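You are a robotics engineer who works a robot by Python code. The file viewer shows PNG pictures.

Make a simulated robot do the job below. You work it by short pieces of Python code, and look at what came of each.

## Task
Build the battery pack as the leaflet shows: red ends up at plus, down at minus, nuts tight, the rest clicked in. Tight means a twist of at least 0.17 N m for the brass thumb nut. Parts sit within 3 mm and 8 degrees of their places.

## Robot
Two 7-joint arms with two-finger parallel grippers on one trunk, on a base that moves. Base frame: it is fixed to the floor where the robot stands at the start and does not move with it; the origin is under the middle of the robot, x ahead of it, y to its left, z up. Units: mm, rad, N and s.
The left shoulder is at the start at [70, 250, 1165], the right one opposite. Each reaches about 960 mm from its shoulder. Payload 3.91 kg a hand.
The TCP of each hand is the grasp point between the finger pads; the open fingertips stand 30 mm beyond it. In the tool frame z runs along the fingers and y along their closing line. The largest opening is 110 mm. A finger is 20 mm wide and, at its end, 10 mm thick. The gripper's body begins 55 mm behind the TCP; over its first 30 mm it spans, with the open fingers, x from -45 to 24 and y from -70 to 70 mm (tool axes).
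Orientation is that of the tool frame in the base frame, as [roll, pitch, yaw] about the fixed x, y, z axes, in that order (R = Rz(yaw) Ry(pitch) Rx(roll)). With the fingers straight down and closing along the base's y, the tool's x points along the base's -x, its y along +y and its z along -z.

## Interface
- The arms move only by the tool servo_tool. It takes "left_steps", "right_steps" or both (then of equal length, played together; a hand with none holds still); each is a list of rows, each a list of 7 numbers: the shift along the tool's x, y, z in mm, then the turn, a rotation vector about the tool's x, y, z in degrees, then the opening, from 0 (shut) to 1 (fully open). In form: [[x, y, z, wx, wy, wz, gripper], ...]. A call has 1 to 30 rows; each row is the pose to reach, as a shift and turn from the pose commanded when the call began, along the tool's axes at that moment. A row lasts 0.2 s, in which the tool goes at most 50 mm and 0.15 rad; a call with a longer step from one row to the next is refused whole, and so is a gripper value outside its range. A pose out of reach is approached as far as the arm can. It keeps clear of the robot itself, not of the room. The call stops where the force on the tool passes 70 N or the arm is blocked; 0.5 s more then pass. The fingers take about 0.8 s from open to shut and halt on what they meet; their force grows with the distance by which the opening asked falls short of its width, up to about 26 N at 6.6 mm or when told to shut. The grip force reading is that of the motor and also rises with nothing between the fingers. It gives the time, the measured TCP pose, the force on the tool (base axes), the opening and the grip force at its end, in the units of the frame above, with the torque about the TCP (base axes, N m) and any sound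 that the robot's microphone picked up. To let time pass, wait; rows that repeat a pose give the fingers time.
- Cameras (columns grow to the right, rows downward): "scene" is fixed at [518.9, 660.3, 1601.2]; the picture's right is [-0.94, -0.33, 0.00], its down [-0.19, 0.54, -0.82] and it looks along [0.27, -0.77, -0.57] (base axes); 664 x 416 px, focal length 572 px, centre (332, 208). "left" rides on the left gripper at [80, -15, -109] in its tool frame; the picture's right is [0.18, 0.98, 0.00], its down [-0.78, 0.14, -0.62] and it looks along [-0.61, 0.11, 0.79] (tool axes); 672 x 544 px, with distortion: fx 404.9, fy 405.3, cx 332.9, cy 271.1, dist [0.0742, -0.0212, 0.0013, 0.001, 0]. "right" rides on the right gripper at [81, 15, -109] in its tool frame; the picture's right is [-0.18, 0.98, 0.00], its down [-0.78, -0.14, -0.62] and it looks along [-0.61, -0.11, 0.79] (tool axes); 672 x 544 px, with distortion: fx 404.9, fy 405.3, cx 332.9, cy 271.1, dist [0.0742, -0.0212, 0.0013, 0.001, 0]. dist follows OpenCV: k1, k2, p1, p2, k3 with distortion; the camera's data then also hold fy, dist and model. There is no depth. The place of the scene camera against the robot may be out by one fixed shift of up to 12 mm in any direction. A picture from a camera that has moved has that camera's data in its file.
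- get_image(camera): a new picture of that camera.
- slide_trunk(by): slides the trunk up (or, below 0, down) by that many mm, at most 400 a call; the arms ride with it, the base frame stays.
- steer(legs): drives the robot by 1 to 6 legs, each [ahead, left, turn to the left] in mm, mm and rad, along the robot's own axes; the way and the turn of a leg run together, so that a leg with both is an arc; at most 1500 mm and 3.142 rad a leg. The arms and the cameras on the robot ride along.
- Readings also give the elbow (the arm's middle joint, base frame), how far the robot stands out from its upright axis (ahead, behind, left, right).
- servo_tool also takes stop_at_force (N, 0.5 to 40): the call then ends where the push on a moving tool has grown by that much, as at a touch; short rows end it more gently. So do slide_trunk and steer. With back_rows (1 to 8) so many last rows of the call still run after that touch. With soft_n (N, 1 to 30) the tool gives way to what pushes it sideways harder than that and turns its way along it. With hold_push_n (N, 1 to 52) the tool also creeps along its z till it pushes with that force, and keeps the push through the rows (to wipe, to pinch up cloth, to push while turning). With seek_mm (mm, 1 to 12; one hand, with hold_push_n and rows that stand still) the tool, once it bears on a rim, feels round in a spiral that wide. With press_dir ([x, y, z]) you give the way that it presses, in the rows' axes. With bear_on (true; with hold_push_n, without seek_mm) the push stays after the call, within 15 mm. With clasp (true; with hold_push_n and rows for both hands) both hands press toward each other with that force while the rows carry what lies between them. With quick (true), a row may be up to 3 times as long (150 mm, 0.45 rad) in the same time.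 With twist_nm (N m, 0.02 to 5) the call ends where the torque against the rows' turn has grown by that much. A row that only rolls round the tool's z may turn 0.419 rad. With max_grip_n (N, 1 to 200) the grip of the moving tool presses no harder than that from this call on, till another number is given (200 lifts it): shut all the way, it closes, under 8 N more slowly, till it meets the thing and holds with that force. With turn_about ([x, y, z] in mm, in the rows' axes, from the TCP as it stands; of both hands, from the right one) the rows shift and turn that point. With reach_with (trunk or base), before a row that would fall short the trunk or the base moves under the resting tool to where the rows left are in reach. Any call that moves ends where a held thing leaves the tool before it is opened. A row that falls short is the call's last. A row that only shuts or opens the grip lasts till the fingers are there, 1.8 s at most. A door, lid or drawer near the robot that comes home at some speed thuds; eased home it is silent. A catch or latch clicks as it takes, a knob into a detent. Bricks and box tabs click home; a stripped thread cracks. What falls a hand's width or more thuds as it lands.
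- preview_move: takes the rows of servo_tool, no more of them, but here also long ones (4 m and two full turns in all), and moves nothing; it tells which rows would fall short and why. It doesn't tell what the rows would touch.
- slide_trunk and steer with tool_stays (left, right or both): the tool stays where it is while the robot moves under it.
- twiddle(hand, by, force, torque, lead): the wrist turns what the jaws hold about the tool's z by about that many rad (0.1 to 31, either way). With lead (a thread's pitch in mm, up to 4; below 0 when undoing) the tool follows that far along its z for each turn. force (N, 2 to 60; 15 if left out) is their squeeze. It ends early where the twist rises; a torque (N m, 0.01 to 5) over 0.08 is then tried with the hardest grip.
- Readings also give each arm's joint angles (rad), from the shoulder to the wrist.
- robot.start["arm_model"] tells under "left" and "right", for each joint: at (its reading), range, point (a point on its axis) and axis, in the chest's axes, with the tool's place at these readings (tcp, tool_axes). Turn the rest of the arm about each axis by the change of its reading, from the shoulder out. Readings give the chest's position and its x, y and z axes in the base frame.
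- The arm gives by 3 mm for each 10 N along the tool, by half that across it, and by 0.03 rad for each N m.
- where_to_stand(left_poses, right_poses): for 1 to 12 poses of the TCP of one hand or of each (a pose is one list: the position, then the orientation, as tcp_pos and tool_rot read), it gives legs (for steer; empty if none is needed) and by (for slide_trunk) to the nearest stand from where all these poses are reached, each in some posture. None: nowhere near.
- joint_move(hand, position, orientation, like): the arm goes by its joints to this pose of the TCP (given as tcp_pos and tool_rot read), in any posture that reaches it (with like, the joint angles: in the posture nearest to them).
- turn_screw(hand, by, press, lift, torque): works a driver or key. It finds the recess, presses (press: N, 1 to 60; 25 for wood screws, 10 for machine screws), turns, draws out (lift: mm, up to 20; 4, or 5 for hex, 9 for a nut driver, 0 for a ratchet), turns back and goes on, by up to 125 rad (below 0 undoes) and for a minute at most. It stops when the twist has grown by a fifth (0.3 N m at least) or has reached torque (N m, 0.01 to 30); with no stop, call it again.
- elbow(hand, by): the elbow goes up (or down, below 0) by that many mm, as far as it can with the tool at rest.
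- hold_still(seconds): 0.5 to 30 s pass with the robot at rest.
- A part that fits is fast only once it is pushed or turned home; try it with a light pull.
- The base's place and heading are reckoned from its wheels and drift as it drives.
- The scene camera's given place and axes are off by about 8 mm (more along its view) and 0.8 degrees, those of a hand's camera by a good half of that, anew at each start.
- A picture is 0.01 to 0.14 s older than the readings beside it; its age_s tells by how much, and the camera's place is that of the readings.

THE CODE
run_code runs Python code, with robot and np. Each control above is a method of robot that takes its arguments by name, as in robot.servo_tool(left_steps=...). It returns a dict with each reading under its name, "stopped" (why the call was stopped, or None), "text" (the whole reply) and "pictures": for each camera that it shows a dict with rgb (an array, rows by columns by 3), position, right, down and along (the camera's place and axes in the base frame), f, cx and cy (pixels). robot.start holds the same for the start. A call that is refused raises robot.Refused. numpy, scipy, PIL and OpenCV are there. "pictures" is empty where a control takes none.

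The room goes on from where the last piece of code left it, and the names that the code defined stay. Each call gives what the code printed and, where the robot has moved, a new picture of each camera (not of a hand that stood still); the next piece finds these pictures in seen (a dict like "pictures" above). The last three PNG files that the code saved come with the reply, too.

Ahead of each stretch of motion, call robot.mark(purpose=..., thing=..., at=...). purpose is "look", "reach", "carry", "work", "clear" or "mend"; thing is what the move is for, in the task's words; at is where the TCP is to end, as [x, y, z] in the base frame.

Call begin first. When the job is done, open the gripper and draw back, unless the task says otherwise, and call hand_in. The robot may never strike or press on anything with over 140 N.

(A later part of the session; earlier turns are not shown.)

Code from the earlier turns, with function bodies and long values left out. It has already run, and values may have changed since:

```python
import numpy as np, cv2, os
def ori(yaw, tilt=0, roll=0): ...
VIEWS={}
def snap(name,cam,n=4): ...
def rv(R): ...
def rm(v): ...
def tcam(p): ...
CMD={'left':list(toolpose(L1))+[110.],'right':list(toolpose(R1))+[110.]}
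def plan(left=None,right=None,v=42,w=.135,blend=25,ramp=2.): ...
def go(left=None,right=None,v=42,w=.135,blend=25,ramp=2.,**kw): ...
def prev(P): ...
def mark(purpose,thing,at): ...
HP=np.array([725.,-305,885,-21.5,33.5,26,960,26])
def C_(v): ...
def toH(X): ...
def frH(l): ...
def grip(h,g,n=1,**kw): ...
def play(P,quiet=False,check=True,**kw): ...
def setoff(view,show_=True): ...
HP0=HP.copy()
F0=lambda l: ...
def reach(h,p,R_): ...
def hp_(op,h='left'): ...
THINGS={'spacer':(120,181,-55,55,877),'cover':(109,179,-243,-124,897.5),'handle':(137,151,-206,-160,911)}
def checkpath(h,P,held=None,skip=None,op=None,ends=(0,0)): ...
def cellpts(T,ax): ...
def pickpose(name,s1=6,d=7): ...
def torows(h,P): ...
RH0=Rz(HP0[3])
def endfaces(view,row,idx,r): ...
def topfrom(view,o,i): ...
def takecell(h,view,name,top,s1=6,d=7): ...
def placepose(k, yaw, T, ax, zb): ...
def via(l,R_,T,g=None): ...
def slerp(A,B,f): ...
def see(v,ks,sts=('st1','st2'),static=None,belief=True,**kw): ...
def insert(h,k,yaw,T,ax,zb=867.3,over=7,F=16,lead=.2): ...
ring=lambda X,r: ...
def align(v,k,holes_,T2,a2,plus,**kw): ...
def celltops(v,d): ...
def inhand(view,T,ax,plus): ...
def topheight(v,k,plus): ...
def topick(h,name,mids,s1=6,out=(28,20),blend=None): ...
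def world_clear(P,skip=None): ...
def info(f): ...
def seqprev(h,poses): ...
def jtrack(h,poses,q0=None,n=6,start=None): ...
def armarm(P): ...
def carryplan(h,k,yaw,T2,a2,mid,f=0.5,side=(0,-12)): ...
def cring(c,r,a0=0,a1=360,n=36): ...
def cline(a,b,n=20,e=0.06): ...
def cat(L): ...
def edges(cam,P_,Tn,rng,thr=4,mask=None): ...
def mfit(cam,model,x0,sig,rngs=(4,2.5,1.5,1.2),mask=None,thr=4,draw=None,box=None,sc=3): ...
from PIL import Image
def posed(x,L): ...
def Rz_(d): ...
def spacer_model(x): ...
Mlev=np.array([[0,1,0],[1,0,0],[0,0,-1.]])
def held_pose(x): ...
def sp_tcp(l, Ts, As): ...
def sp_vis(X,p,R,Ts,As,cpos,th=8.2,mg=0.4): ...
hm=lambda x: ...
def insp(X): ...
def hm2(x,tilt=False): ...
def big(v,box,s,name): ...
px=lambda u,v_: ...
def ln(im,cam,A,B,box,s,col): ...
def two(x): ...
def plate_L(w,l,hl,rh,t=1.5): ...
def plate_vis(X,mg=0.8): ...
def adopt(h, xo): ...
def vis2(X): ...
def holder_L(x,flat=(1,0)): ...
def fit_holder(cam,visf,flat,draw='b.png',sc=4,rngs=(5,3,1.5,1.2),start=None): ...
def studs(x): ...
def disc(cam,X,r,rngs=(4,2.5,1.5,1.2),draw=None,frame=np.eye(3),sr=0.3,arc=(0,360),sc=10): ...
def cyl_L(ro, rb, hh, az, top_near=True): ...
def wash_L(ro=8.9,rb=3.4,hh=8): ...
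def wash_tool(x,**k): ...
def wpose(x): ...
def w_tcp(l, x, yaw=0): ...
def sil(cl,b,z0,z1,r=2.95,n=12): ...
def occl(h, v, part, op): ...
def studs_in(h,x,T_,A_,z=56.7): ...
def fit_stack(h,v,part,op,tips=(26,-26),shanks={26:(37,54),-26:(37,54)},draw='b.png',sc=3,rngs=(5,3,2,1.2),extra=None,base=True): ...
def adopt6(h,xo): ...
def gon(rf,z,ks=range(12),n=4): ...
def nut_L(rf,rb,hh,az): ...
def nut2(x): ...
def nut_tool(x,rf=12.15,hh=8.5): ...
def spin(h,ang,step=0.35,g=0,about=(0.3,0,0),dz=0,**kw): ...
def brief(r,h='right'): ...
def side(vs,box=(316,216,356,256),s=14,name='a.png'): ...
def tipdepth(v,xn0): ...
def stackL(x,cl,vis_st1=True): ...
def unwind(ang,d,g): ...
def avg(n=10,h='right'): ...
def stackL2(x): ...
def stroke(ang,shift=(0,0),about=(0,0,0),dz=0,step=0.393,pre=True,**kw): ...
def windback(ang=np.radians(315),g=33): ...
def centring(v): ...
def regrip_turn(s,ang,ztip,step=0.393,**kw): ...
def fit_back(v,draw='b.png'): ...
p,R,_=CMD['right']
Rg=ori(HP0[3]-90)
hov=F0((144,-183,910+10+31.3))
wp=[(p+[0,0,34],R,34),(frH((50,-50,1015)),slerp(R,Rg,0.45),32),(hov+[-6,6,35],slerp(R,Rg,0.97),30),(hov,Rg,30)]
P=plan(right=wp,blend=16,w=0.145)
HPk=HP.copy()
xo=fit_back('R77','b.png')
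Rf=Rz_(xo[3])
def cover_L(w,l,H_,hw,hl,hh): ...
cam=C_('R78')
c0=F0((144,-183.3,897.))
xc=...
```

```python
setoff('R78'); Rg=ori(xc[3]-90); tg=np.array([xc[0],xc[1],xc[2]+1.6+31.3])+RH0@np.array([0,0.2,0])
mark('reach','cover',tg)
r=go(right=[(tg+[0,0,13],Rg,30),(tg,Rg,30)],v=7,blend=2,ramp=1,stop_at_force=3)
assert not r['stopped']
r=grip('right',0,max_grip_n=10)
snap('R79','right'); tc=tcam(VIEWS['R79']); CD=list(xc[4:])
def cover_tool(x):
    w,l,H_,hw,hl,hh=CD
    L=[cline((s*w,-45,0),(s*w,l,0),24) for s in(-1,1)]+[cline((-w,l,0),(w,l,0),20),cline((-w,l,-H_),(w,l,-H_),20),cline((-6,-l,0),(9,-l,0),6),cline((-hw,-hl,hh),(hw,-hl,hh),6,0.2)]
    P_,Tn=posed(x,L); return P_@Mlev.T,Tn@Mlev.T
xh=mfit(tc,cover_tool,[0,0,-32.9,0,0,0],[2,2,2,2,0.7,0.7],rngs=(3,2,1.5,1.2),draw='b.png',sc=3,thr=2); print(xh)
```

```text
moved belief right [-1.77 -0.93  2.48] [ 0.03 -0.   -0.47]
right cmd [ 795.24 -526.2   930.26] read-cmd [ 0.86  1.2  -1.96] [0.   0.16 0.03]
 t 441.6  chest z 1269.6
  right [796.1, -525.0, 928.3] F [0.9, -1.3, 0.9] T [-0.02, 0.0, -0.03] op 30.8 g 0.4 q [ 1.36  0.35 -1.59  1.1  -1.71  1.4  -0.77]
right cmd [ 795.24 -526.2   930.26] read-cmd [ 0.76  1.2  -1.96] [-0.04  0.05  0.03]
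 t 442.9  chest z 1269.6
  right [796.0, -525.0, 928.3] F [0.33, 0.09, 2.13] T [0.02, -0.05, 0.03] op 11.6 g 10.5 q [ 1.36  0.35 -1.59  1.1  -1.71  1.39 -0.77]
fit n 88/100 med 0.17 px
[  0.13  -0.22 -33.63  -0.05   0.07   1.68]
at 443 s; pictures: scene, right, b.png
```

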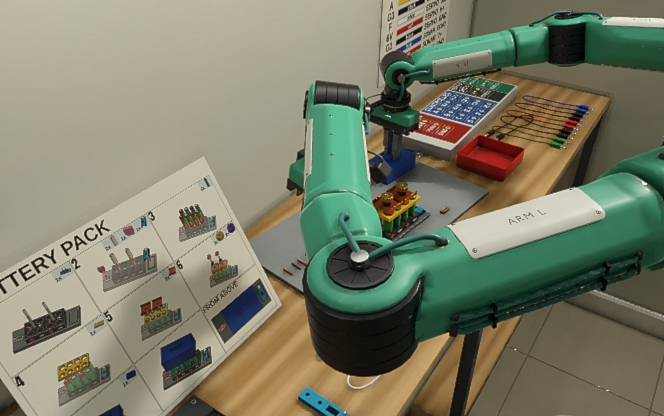

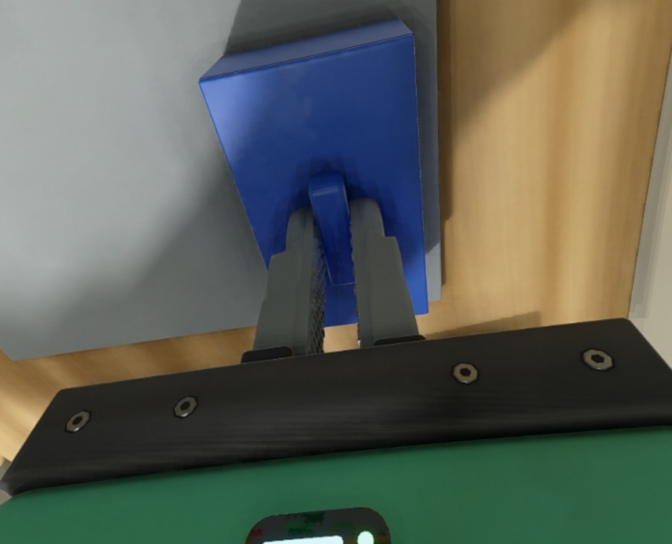

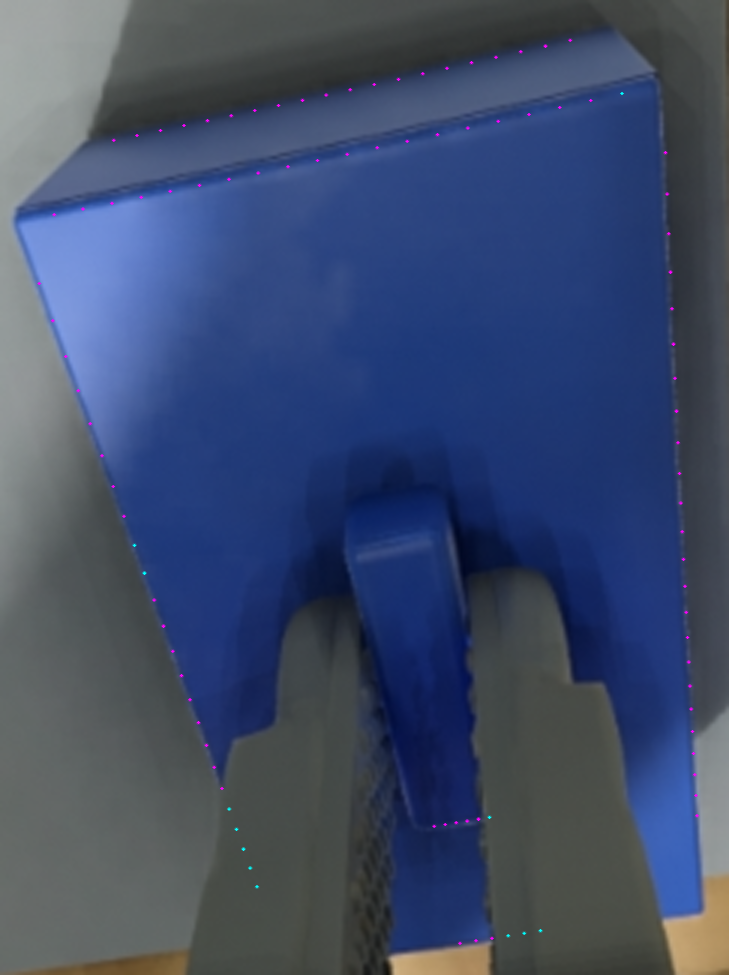

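```python
THINGS.pop('cover',None); THINGS.pop('handle',None)
xh0=np.array([-0.1,-0.2,-33.3,0,0,0]); Ts,As=held_pose(xh0); p0,R0_,_=CMD['right']
ph,Rh=sp_tcp((0,0,1001.5),Ts,As)
wp=[(p0+[0,0,50],R0_,0),(sp_tcp((100,-130,1008),Ts,As)[0],Rh,0),(sp_tcp((10,-12,1015),Ts,As)[0],Rh,0),(ph,Rh,0)]
P=plan(right=wp,blend=20)
heldc=np.array([Ts+As@np.array([a,b,-39]) for a in np.linspace(-34,34,18) for b in np.linspace(-58,58,30)])
checkpath('right',P,held=heldc,op=12); armarm(P); prev(P)
mark('carry','cover',ph); r=play(P,max_grip_n=200)
snap('R80','right'); tc=tcam(VIEWS['R80'])
xh=mfit(tc,cover_tool,xh0,[2,2,2,2,0.7,0.7],rngs=(3,2,1.5,1.2),draw='b.png',sc=3,thr=2); print(xh)
big('R80',(160,0,460,130),4,'a.png')
```

```text
10 rows; close: {('held', 'mat'): (4.8, 1), ('held', 'holder'): (5.8, 10)} leaflet to arm axis 352 q [ 1.48  0.15 -1.56  1.45 -1.66  1.55 -0.22] 0.0
arm-arm (91, 9)
every row is in reach
right cmd [ 730.37 -298.85 1034.8 ] read-cmd [-1.67  0.25 -3.4 ] [-0.11 -0.12  0.12]
 t 445.4  chest z 1269.6
  right [728.7, -298.6, 1031.4] F [-0.9, -0.2, -0.2] T [-0.02, -0.01, -0.01] op 11.3 g 25.7 q [ 1.47  0.15 -1.56  1.46 -1.68  1.56 -0.21]
fit n 90/100 med 0.15 px
[ -0.18  -0.07 -33.87   0.29   0.93  -0.1 ]
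at 445 s; pictures: scene, right, b.png, a.png
```

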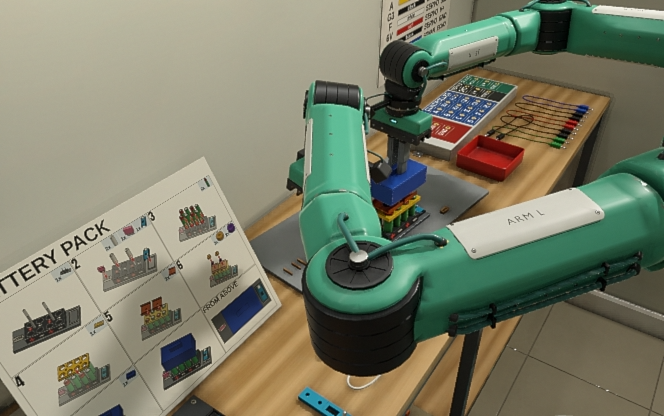

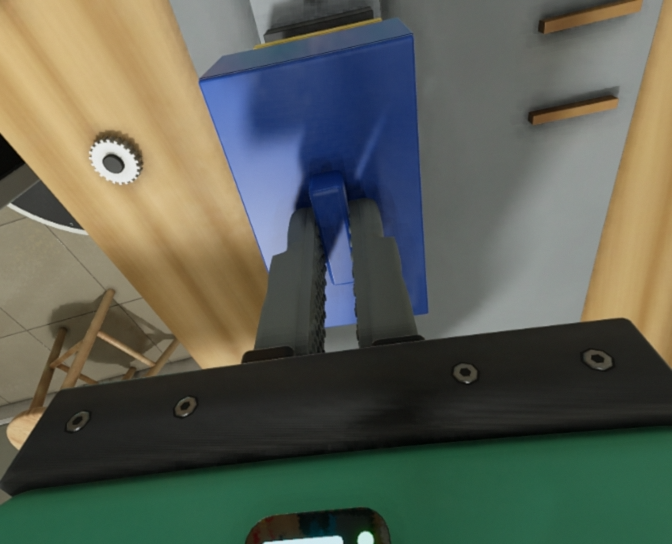

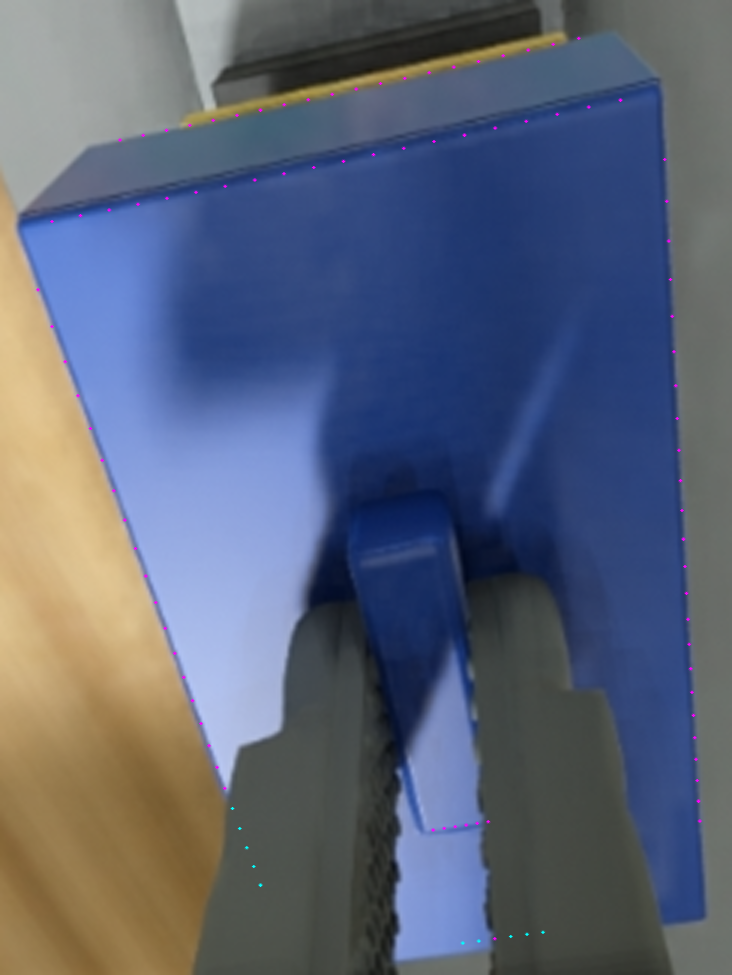

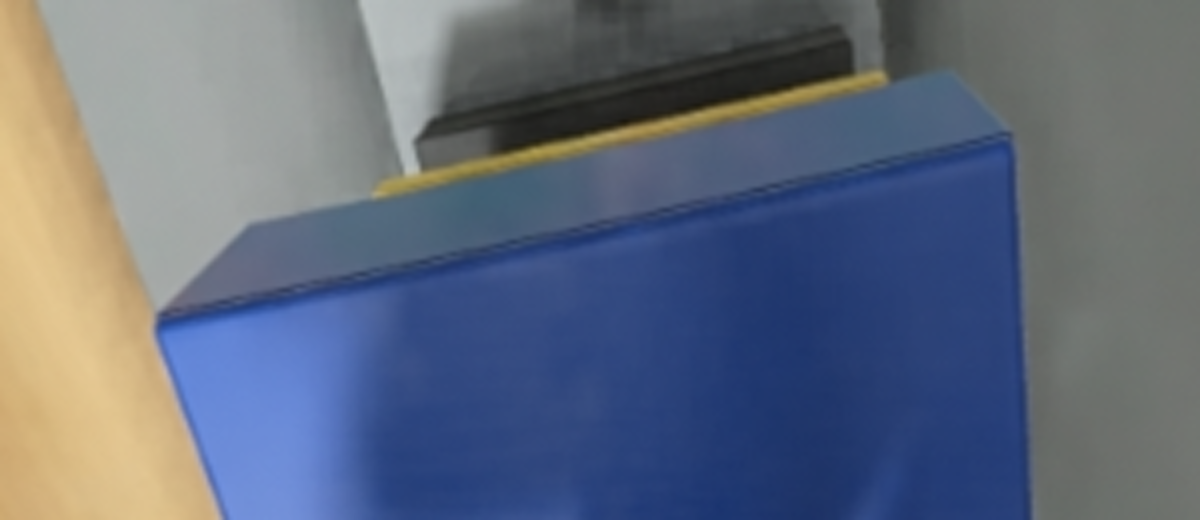

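```python
def cover_tool2(x):
    w,l=34,58
    L=[cline((-w,-15,0),(-w,l,0),24),cline((w,-l,0),(w,l,0),30),cline((-w,l,-x[6]),(w,l,-x[6]),20),cline((26,-l,0),(33,-l,0),6),cline((-8,-l,0),(3,-l,0),6)]
    L+=[cline((s*w,l,-3),(s*w,l,-x[6]),8) for s in(-1,1)]
    P_,Tn=posed(x[:6],L); return P_@Mlev.T,Tn@Mlev.T
for v in('R79','R80'):
    xh=mfit(tcam(VIEWS[v]),cover_tool2,np.r_[xh0,38.8],[2,2,2,2,0.5,0.7,0.4],rngs=(3,2,1.5,1.2),draw='b.png',sc=3,thr=2); print(xh)
Ts,As=held_pose(xh); cam=C_('R80'); setoff('R80'); pv,Rv,_=CMD['right']
def endL(x):
    S=[cline((-30,53.9,-7.1),(30,53.9,-7.1),24)]+[cline((s*30,53.9,-6),(s*30,53.9,0),3,0.1) for s in(-1,1)]
    A=[posed(np.r_[0.64,0.3,26.0,-0.15,0,0],S),cline((-30,54,-32.7),(30,54,-32.7),24)]
    A+=[cline((s*30,54,-15.35),(s*30,49.5,-15.35),5,0.1) for s in(-1,1)]+[cline((-35,62,-32.7),(-35,47,-32.7),10)]
    return posed(x,A)
xo=mfit(cam,endL,[HP[0]-1,HP[1],900,-22.1,0,0],[3,3,1.2,2,0.15,0.15],rngs=(4,3,2,1.2),draw='a.png',sc=7,thr=2); print(xo)
Rf=Rz_(xo[3])@rm(np.radians([xo[4],xo[5],0]))
for z in(0,-39): print(Rf.T@(pv+Rv@(Ts+As@np.array([0,0,z]))-xo[:3])+[0,0,900])
print(np.degrees(rv(Rf.T@Rv@As)))
```

```text
fit n 96/102 med 0.19 px
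[ -0.04   0.46 -33.    -0.06  -0.43   0.1   35.25]
fit n 94/102 med 0.12 px
[ -0.29   0.37 -32.81   0.18  -0.07  -0.25  39.03]
moved belief right [-2.22 -0.02 -3.11] [-0.07 -0.14  0.06]
fit n 74/74 med 0.09 px
[ 729.09 -299.35  898.18  -21.94   -0.04    0.02]
[  -1.28    0.39 1000.7 ]
[ -0.99   0.36 961.7 ]
[-0.04 -0.42 -0.22]
at 445 s; pictures: b.png, a.png
```

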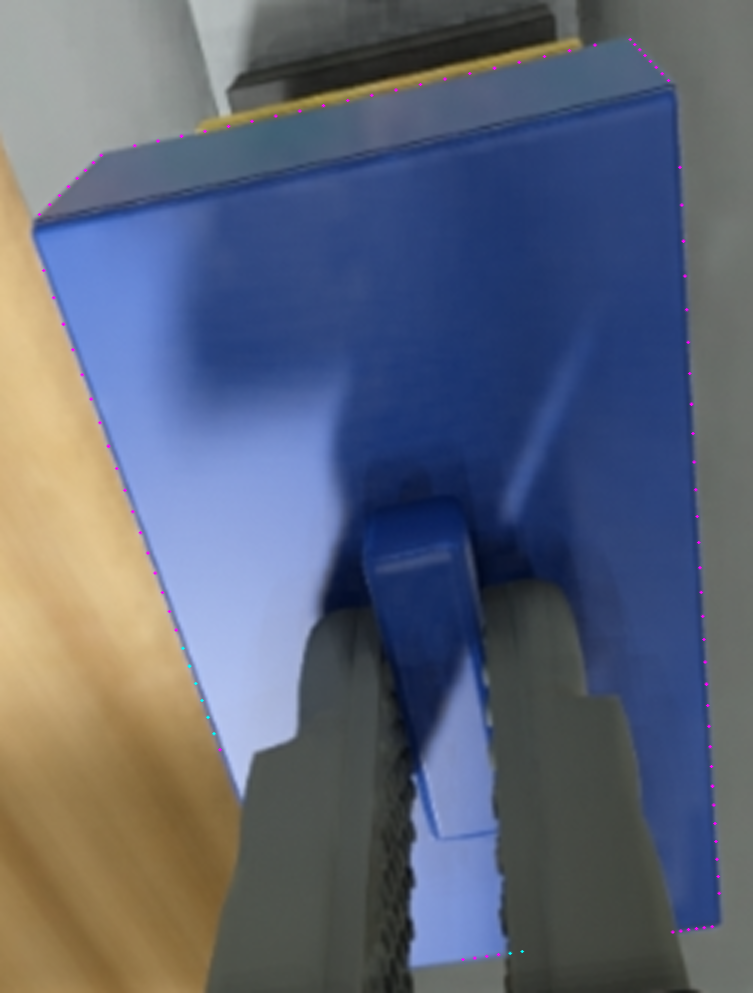

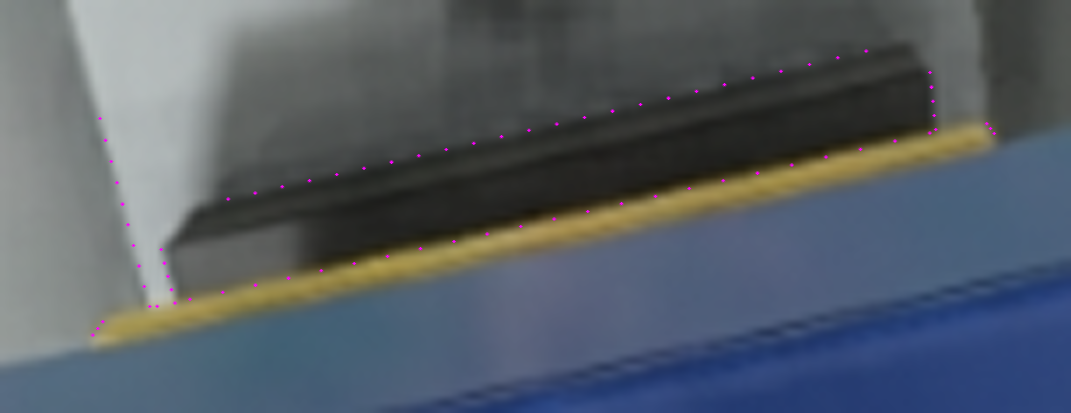

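```python
adopt6('right',xo)
L=[(0.3,0.15,z) for z in (999,995,990.5,986,981.5,977,973,970,968,966.5,965,963.7,962.5,961.3,960.1,959,958,957,956,955)]
P={'right':[(*sp_tcp(l,Ts,As),0) for l in L]}
mark('carry','cover',P['right'][-1][0]); r=play(P,stop_at_force=4,check=False)
p,R,_=CMD['right']; print(r['stopped'],toH(p+R@Ts))
snap('R81','right')
xh2=mfit(tcam(VIEWS['R81']),cover_tool2,xh,[2,2,2,2,1.5,1.5,0.05],rngs=(3,2,1.5,1.2),draw='b.png',sc=3,thr=2); print(xh2)
```

```text
right cmd [ 730.78 -299.52  991.  ] read-cmd [0.32 0.42 0.  ] [-0.22  0.1   0.24]
 t 449.3 STOP chest z 1269.5
  right [731.1, -299.1, 991.0] F [-3.7, -3.4, -1.8] T [0.02, -0.06, 0.01] op 11.3 g 25.9 q [ 1.42  0.14 -1.59  1.43 -1.71  1.51 -0.23]
  > heard: snap
  > stopped in row 17 (right hand): the force on the tool changed by as much as was asked
stopped in row 17 (right hand): the force on the tool changed by as much as was asked; the commanded pose now lies on the row's line, as far along as the tool got [  0.3    0.15 958.19]
fit n 93/102 med 0.15 px
[ -0.3    0.41 -32.9    0.16   0.01  -0.88  39.03]
at 449 s; pictures: scene, right, b.png
```

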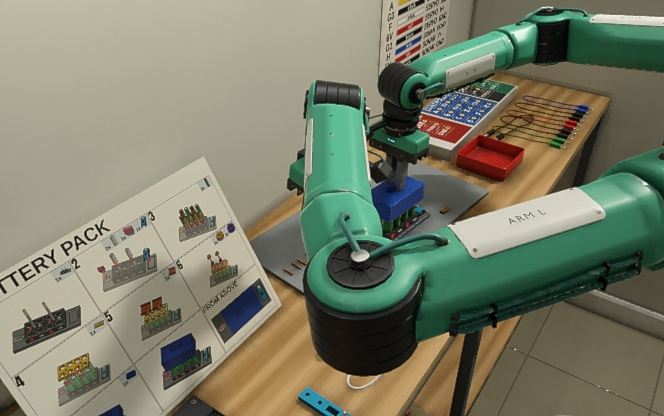

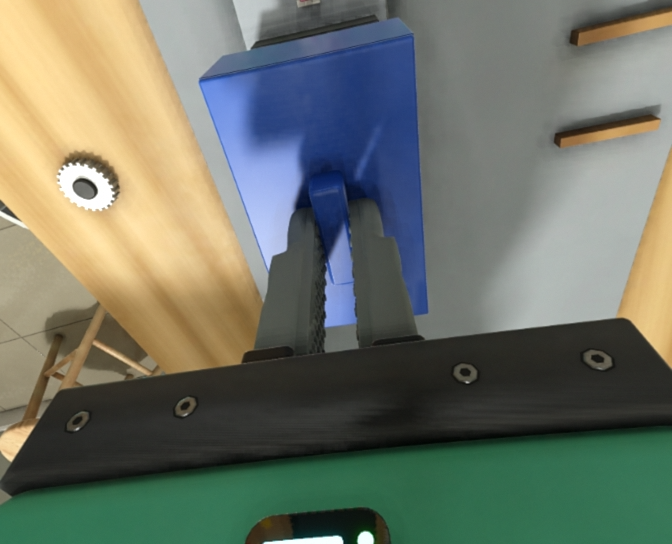

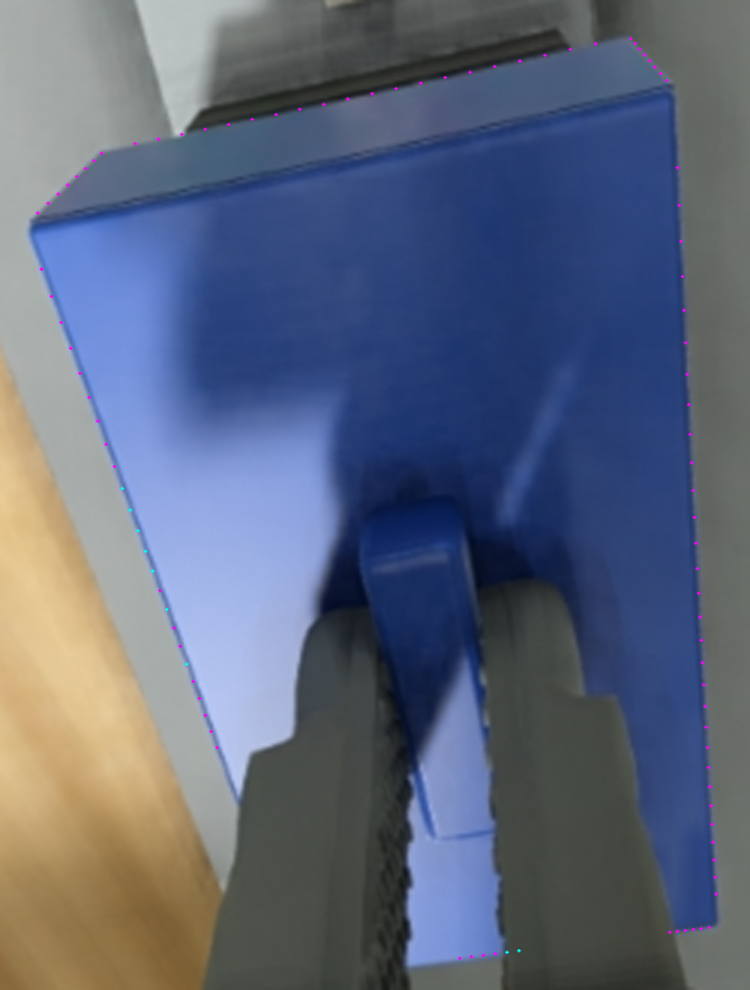

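```python
p,R,_=CMD['right']; q=p+[-0.5,-0.5,0]
mark('work','cover',q)
r=play({'right':[(q-[0,0,z],R,0) for z in(1,2.5,4,5.5,7)]},stop_at_force=8,check=False); print(r['stopped'])
p,R,_=CMD['right']
r=play({'right':[(p+[0,0,z],R,0) for z in(0.7,1.4,2.0,2.0,2.0)]},check=False); print(r.get('right_mean force'))
snap('R82','right')
xh2=mfit(tcam(VIEWS['R82']),cover_tool2,xh,[2,2,2,2,1.5,1.5,0.05],rngs=(3,2,1.5,1.2),thr=2); print(xh2)
```

```text
right cmd [ 730.78 -299.52  991.  ] read-cmd [0.12 0.52 0.  ] [-0.22  0.1   0.24]
 t 450.8 STOP chest z 1269.5
  right [730.9, -299.0, 991.0] F [-1.8, -1.8, 1.0] T [-0.05, -0.04, 0.01] op 11.3 g 26.1 q [ 1.42  0.14 -1.59  1.44 -1.71  1.51 -0.23]
  > stopped in row 5 (right hand): the force on the tool changed by as much as was asked
stopped in row 5 (right hand): the force on the tool changed by as much as was asked; the commanded pose now lies on the row's line, as far along as the tool got
right cmd [ 730.78 -299.52  993.  ] read-cmd [ 0.22  0.52 -2.  ] [-0.22  0.1   0.24]
 t 451.9  chest z 1269.5
  right [731.0, -299.0, 991.0] F [-2.52, -0.66, -5.56] T [-0.05, -0.04, 0.02] op 11.3 g 26.0 q [ 1.42  0.14 -1.59  1.44 -1.71  1.51 -0.23]
[-2.52, -0.66, -5.56]
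fit n 96/102 med 0.14 px
[ -0.28   0.43 -32.89   0.11  -0.01  -0.87  39.03]
at 452 s; pictures: scene
```

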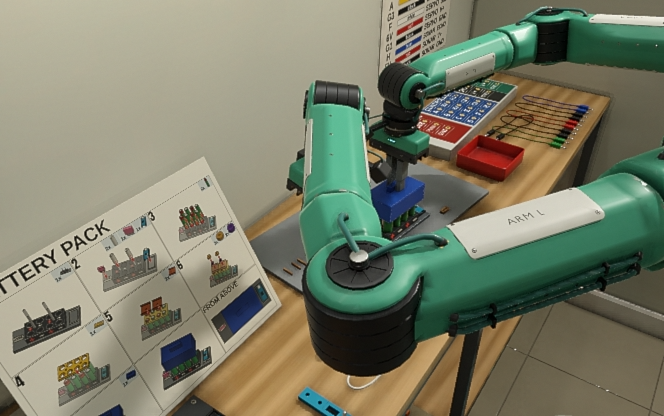

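```python
p,R,_=CMD['right']; p=p-[0,0,1.8]
end=frH((-105,10,1095))
mark('clear','cover',end)
play({'right':[(p,R,12),(p,R,34)]},check=False,quiet=True) if False else None
r=play({'right':[(p,R,0),(p,R,34)]},check=False,quiet=True)
P=plan(right=[(p+[0,0,45],R,40),(end,R,60)],blend=20); armarm(P); r=play(P)
snap('R83','right'); snap('L50','left')
big('R83',(330,20,672,330),4,'a.png')
```

```text
arm-arm (85, 3)
right cmd [ 636.93 -249.74 1095.  ] read-cmd [ 0.47 -0.56 -0.3 ] [-0.22  0.1   0.13]
 t 454.8  chest z 1269.6
  right [637.4, -250.3, 1094.7] F [0.8, 0.5, 0.8] T [0.0, 0.03, -0.01] op 60.4 g 0.1 q [ 1.54  0.15 -1.5   1.75 -1.59  1.65  0.07]
at 455 s; pictures: scene, right, a.png
```

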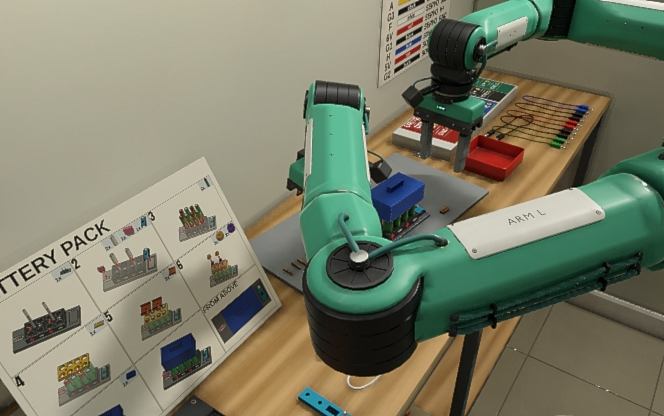

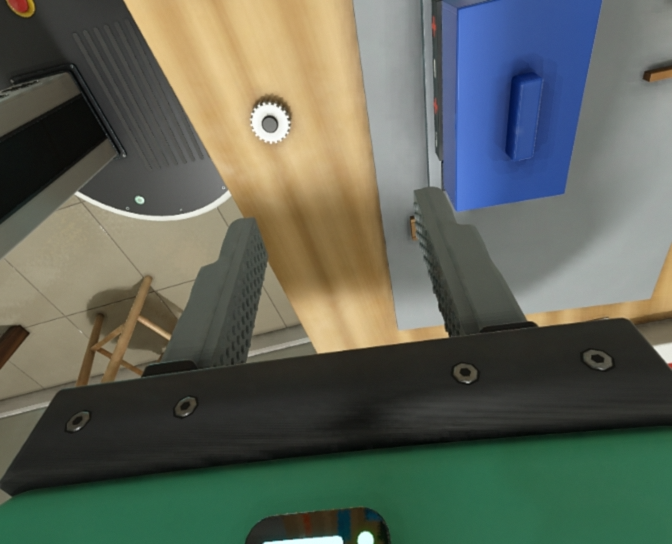

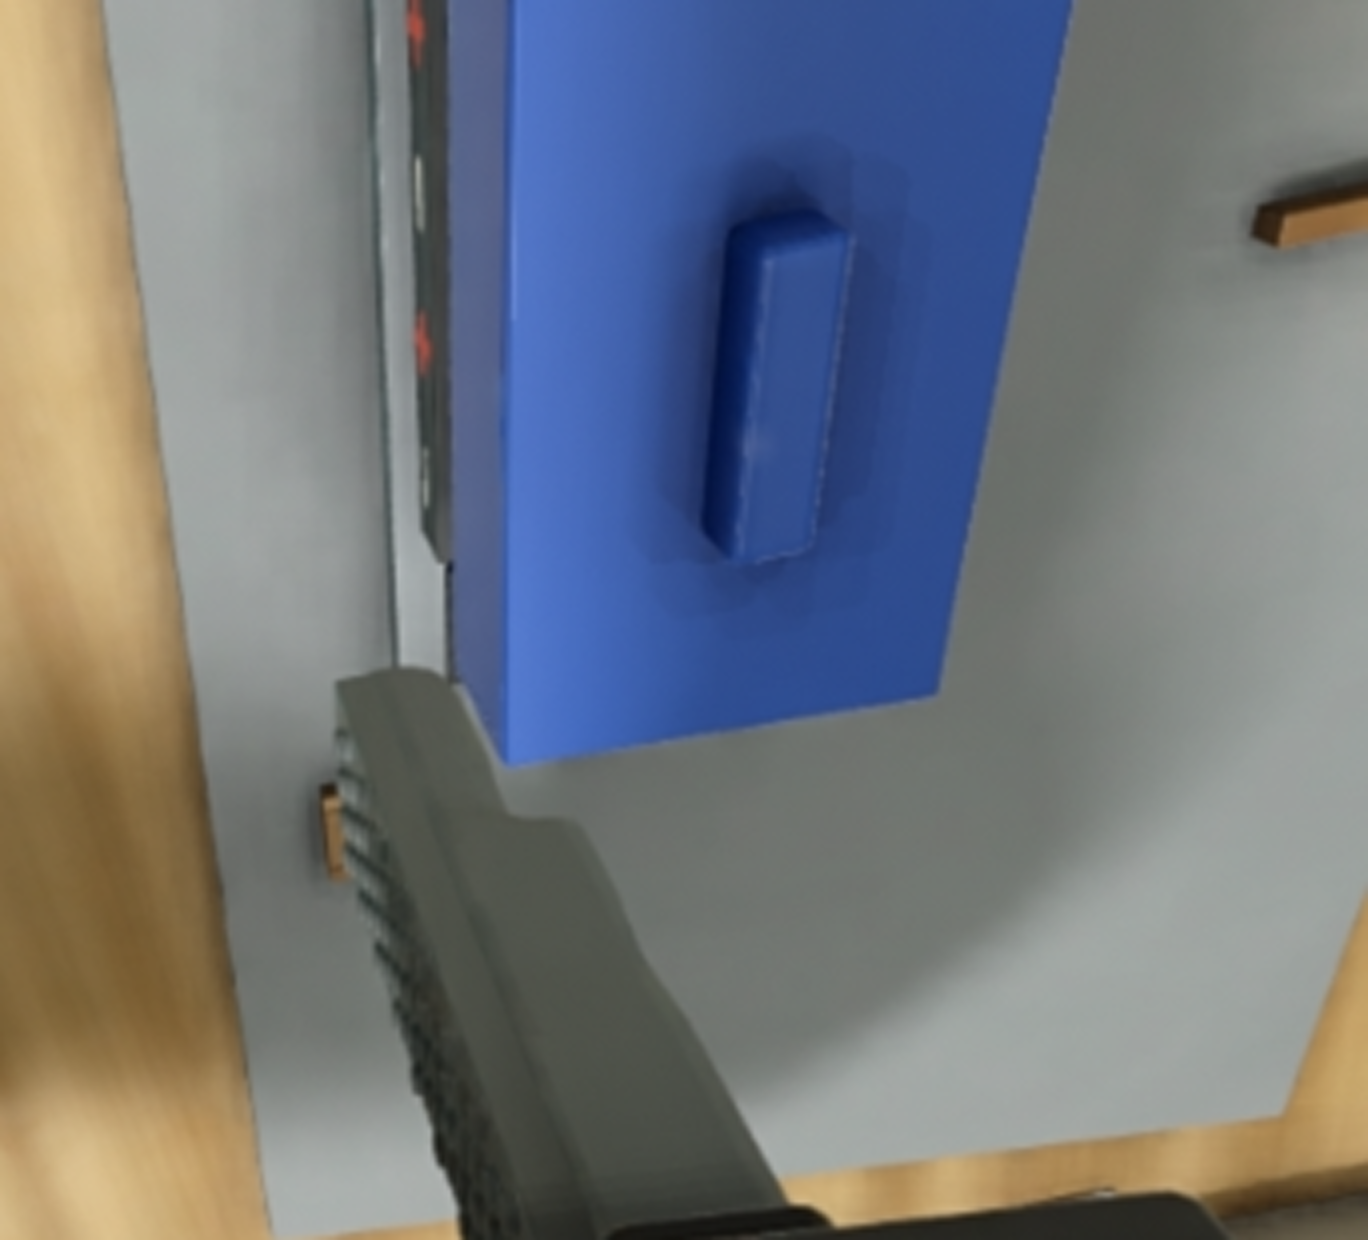

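```python
sc_=robot.get_image(camera='scene')['pictures']['scene']['rgb']; s0=robot.start['pictures']['scene']['rgb']
Image.fromarray(np.hstack([s0,sc_])).save('a.png')
Image.fromarray(cv2.resize(np.ascontiguousarray(sc_[140:270,340:510]),None,fx=6,fy=6,interpolation=cv2.INTER_CUBIC)).save('b.png')
Image.fromarray(VIEWS['L50']['rgb']).save('c.png')
```

```text
at 455 s; pictures: a.png, b.png, c.png
```

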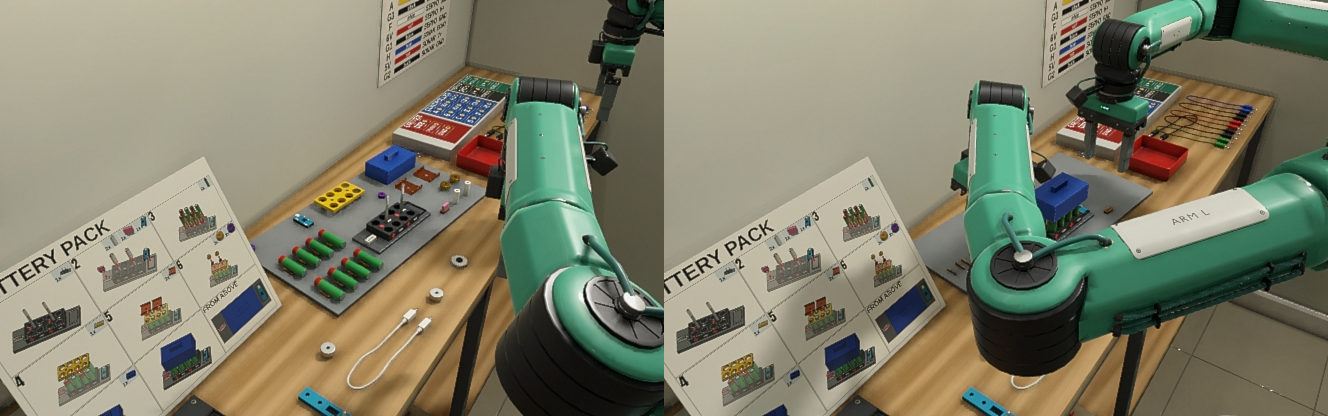

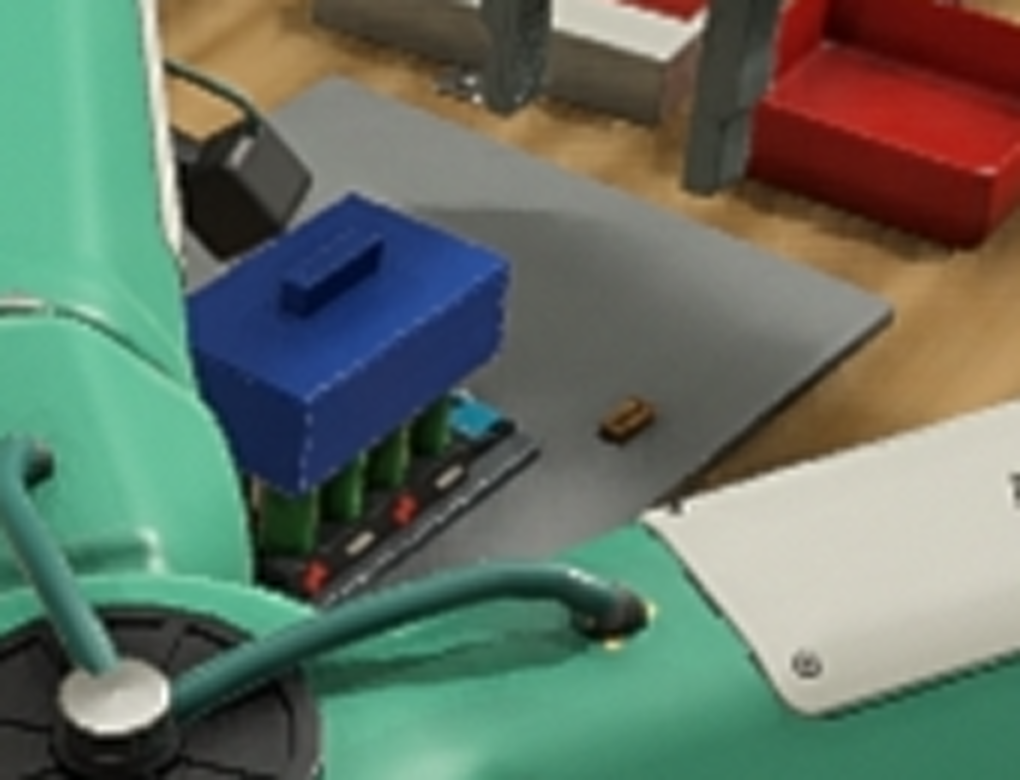

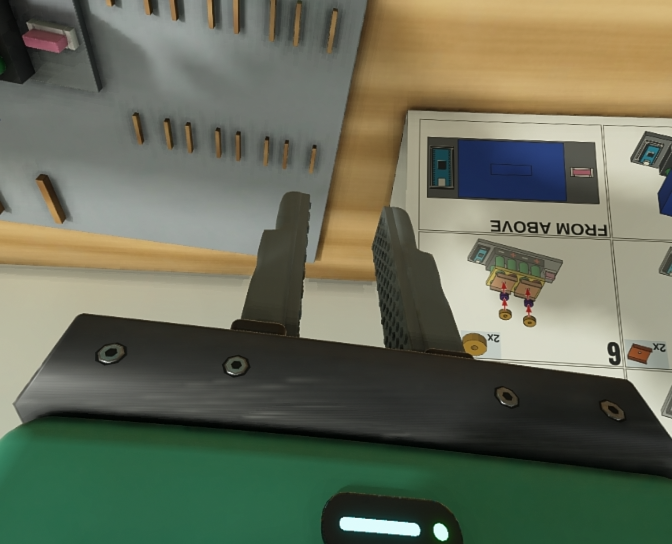

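Request:
hand_in()

```text
Handed in.
```

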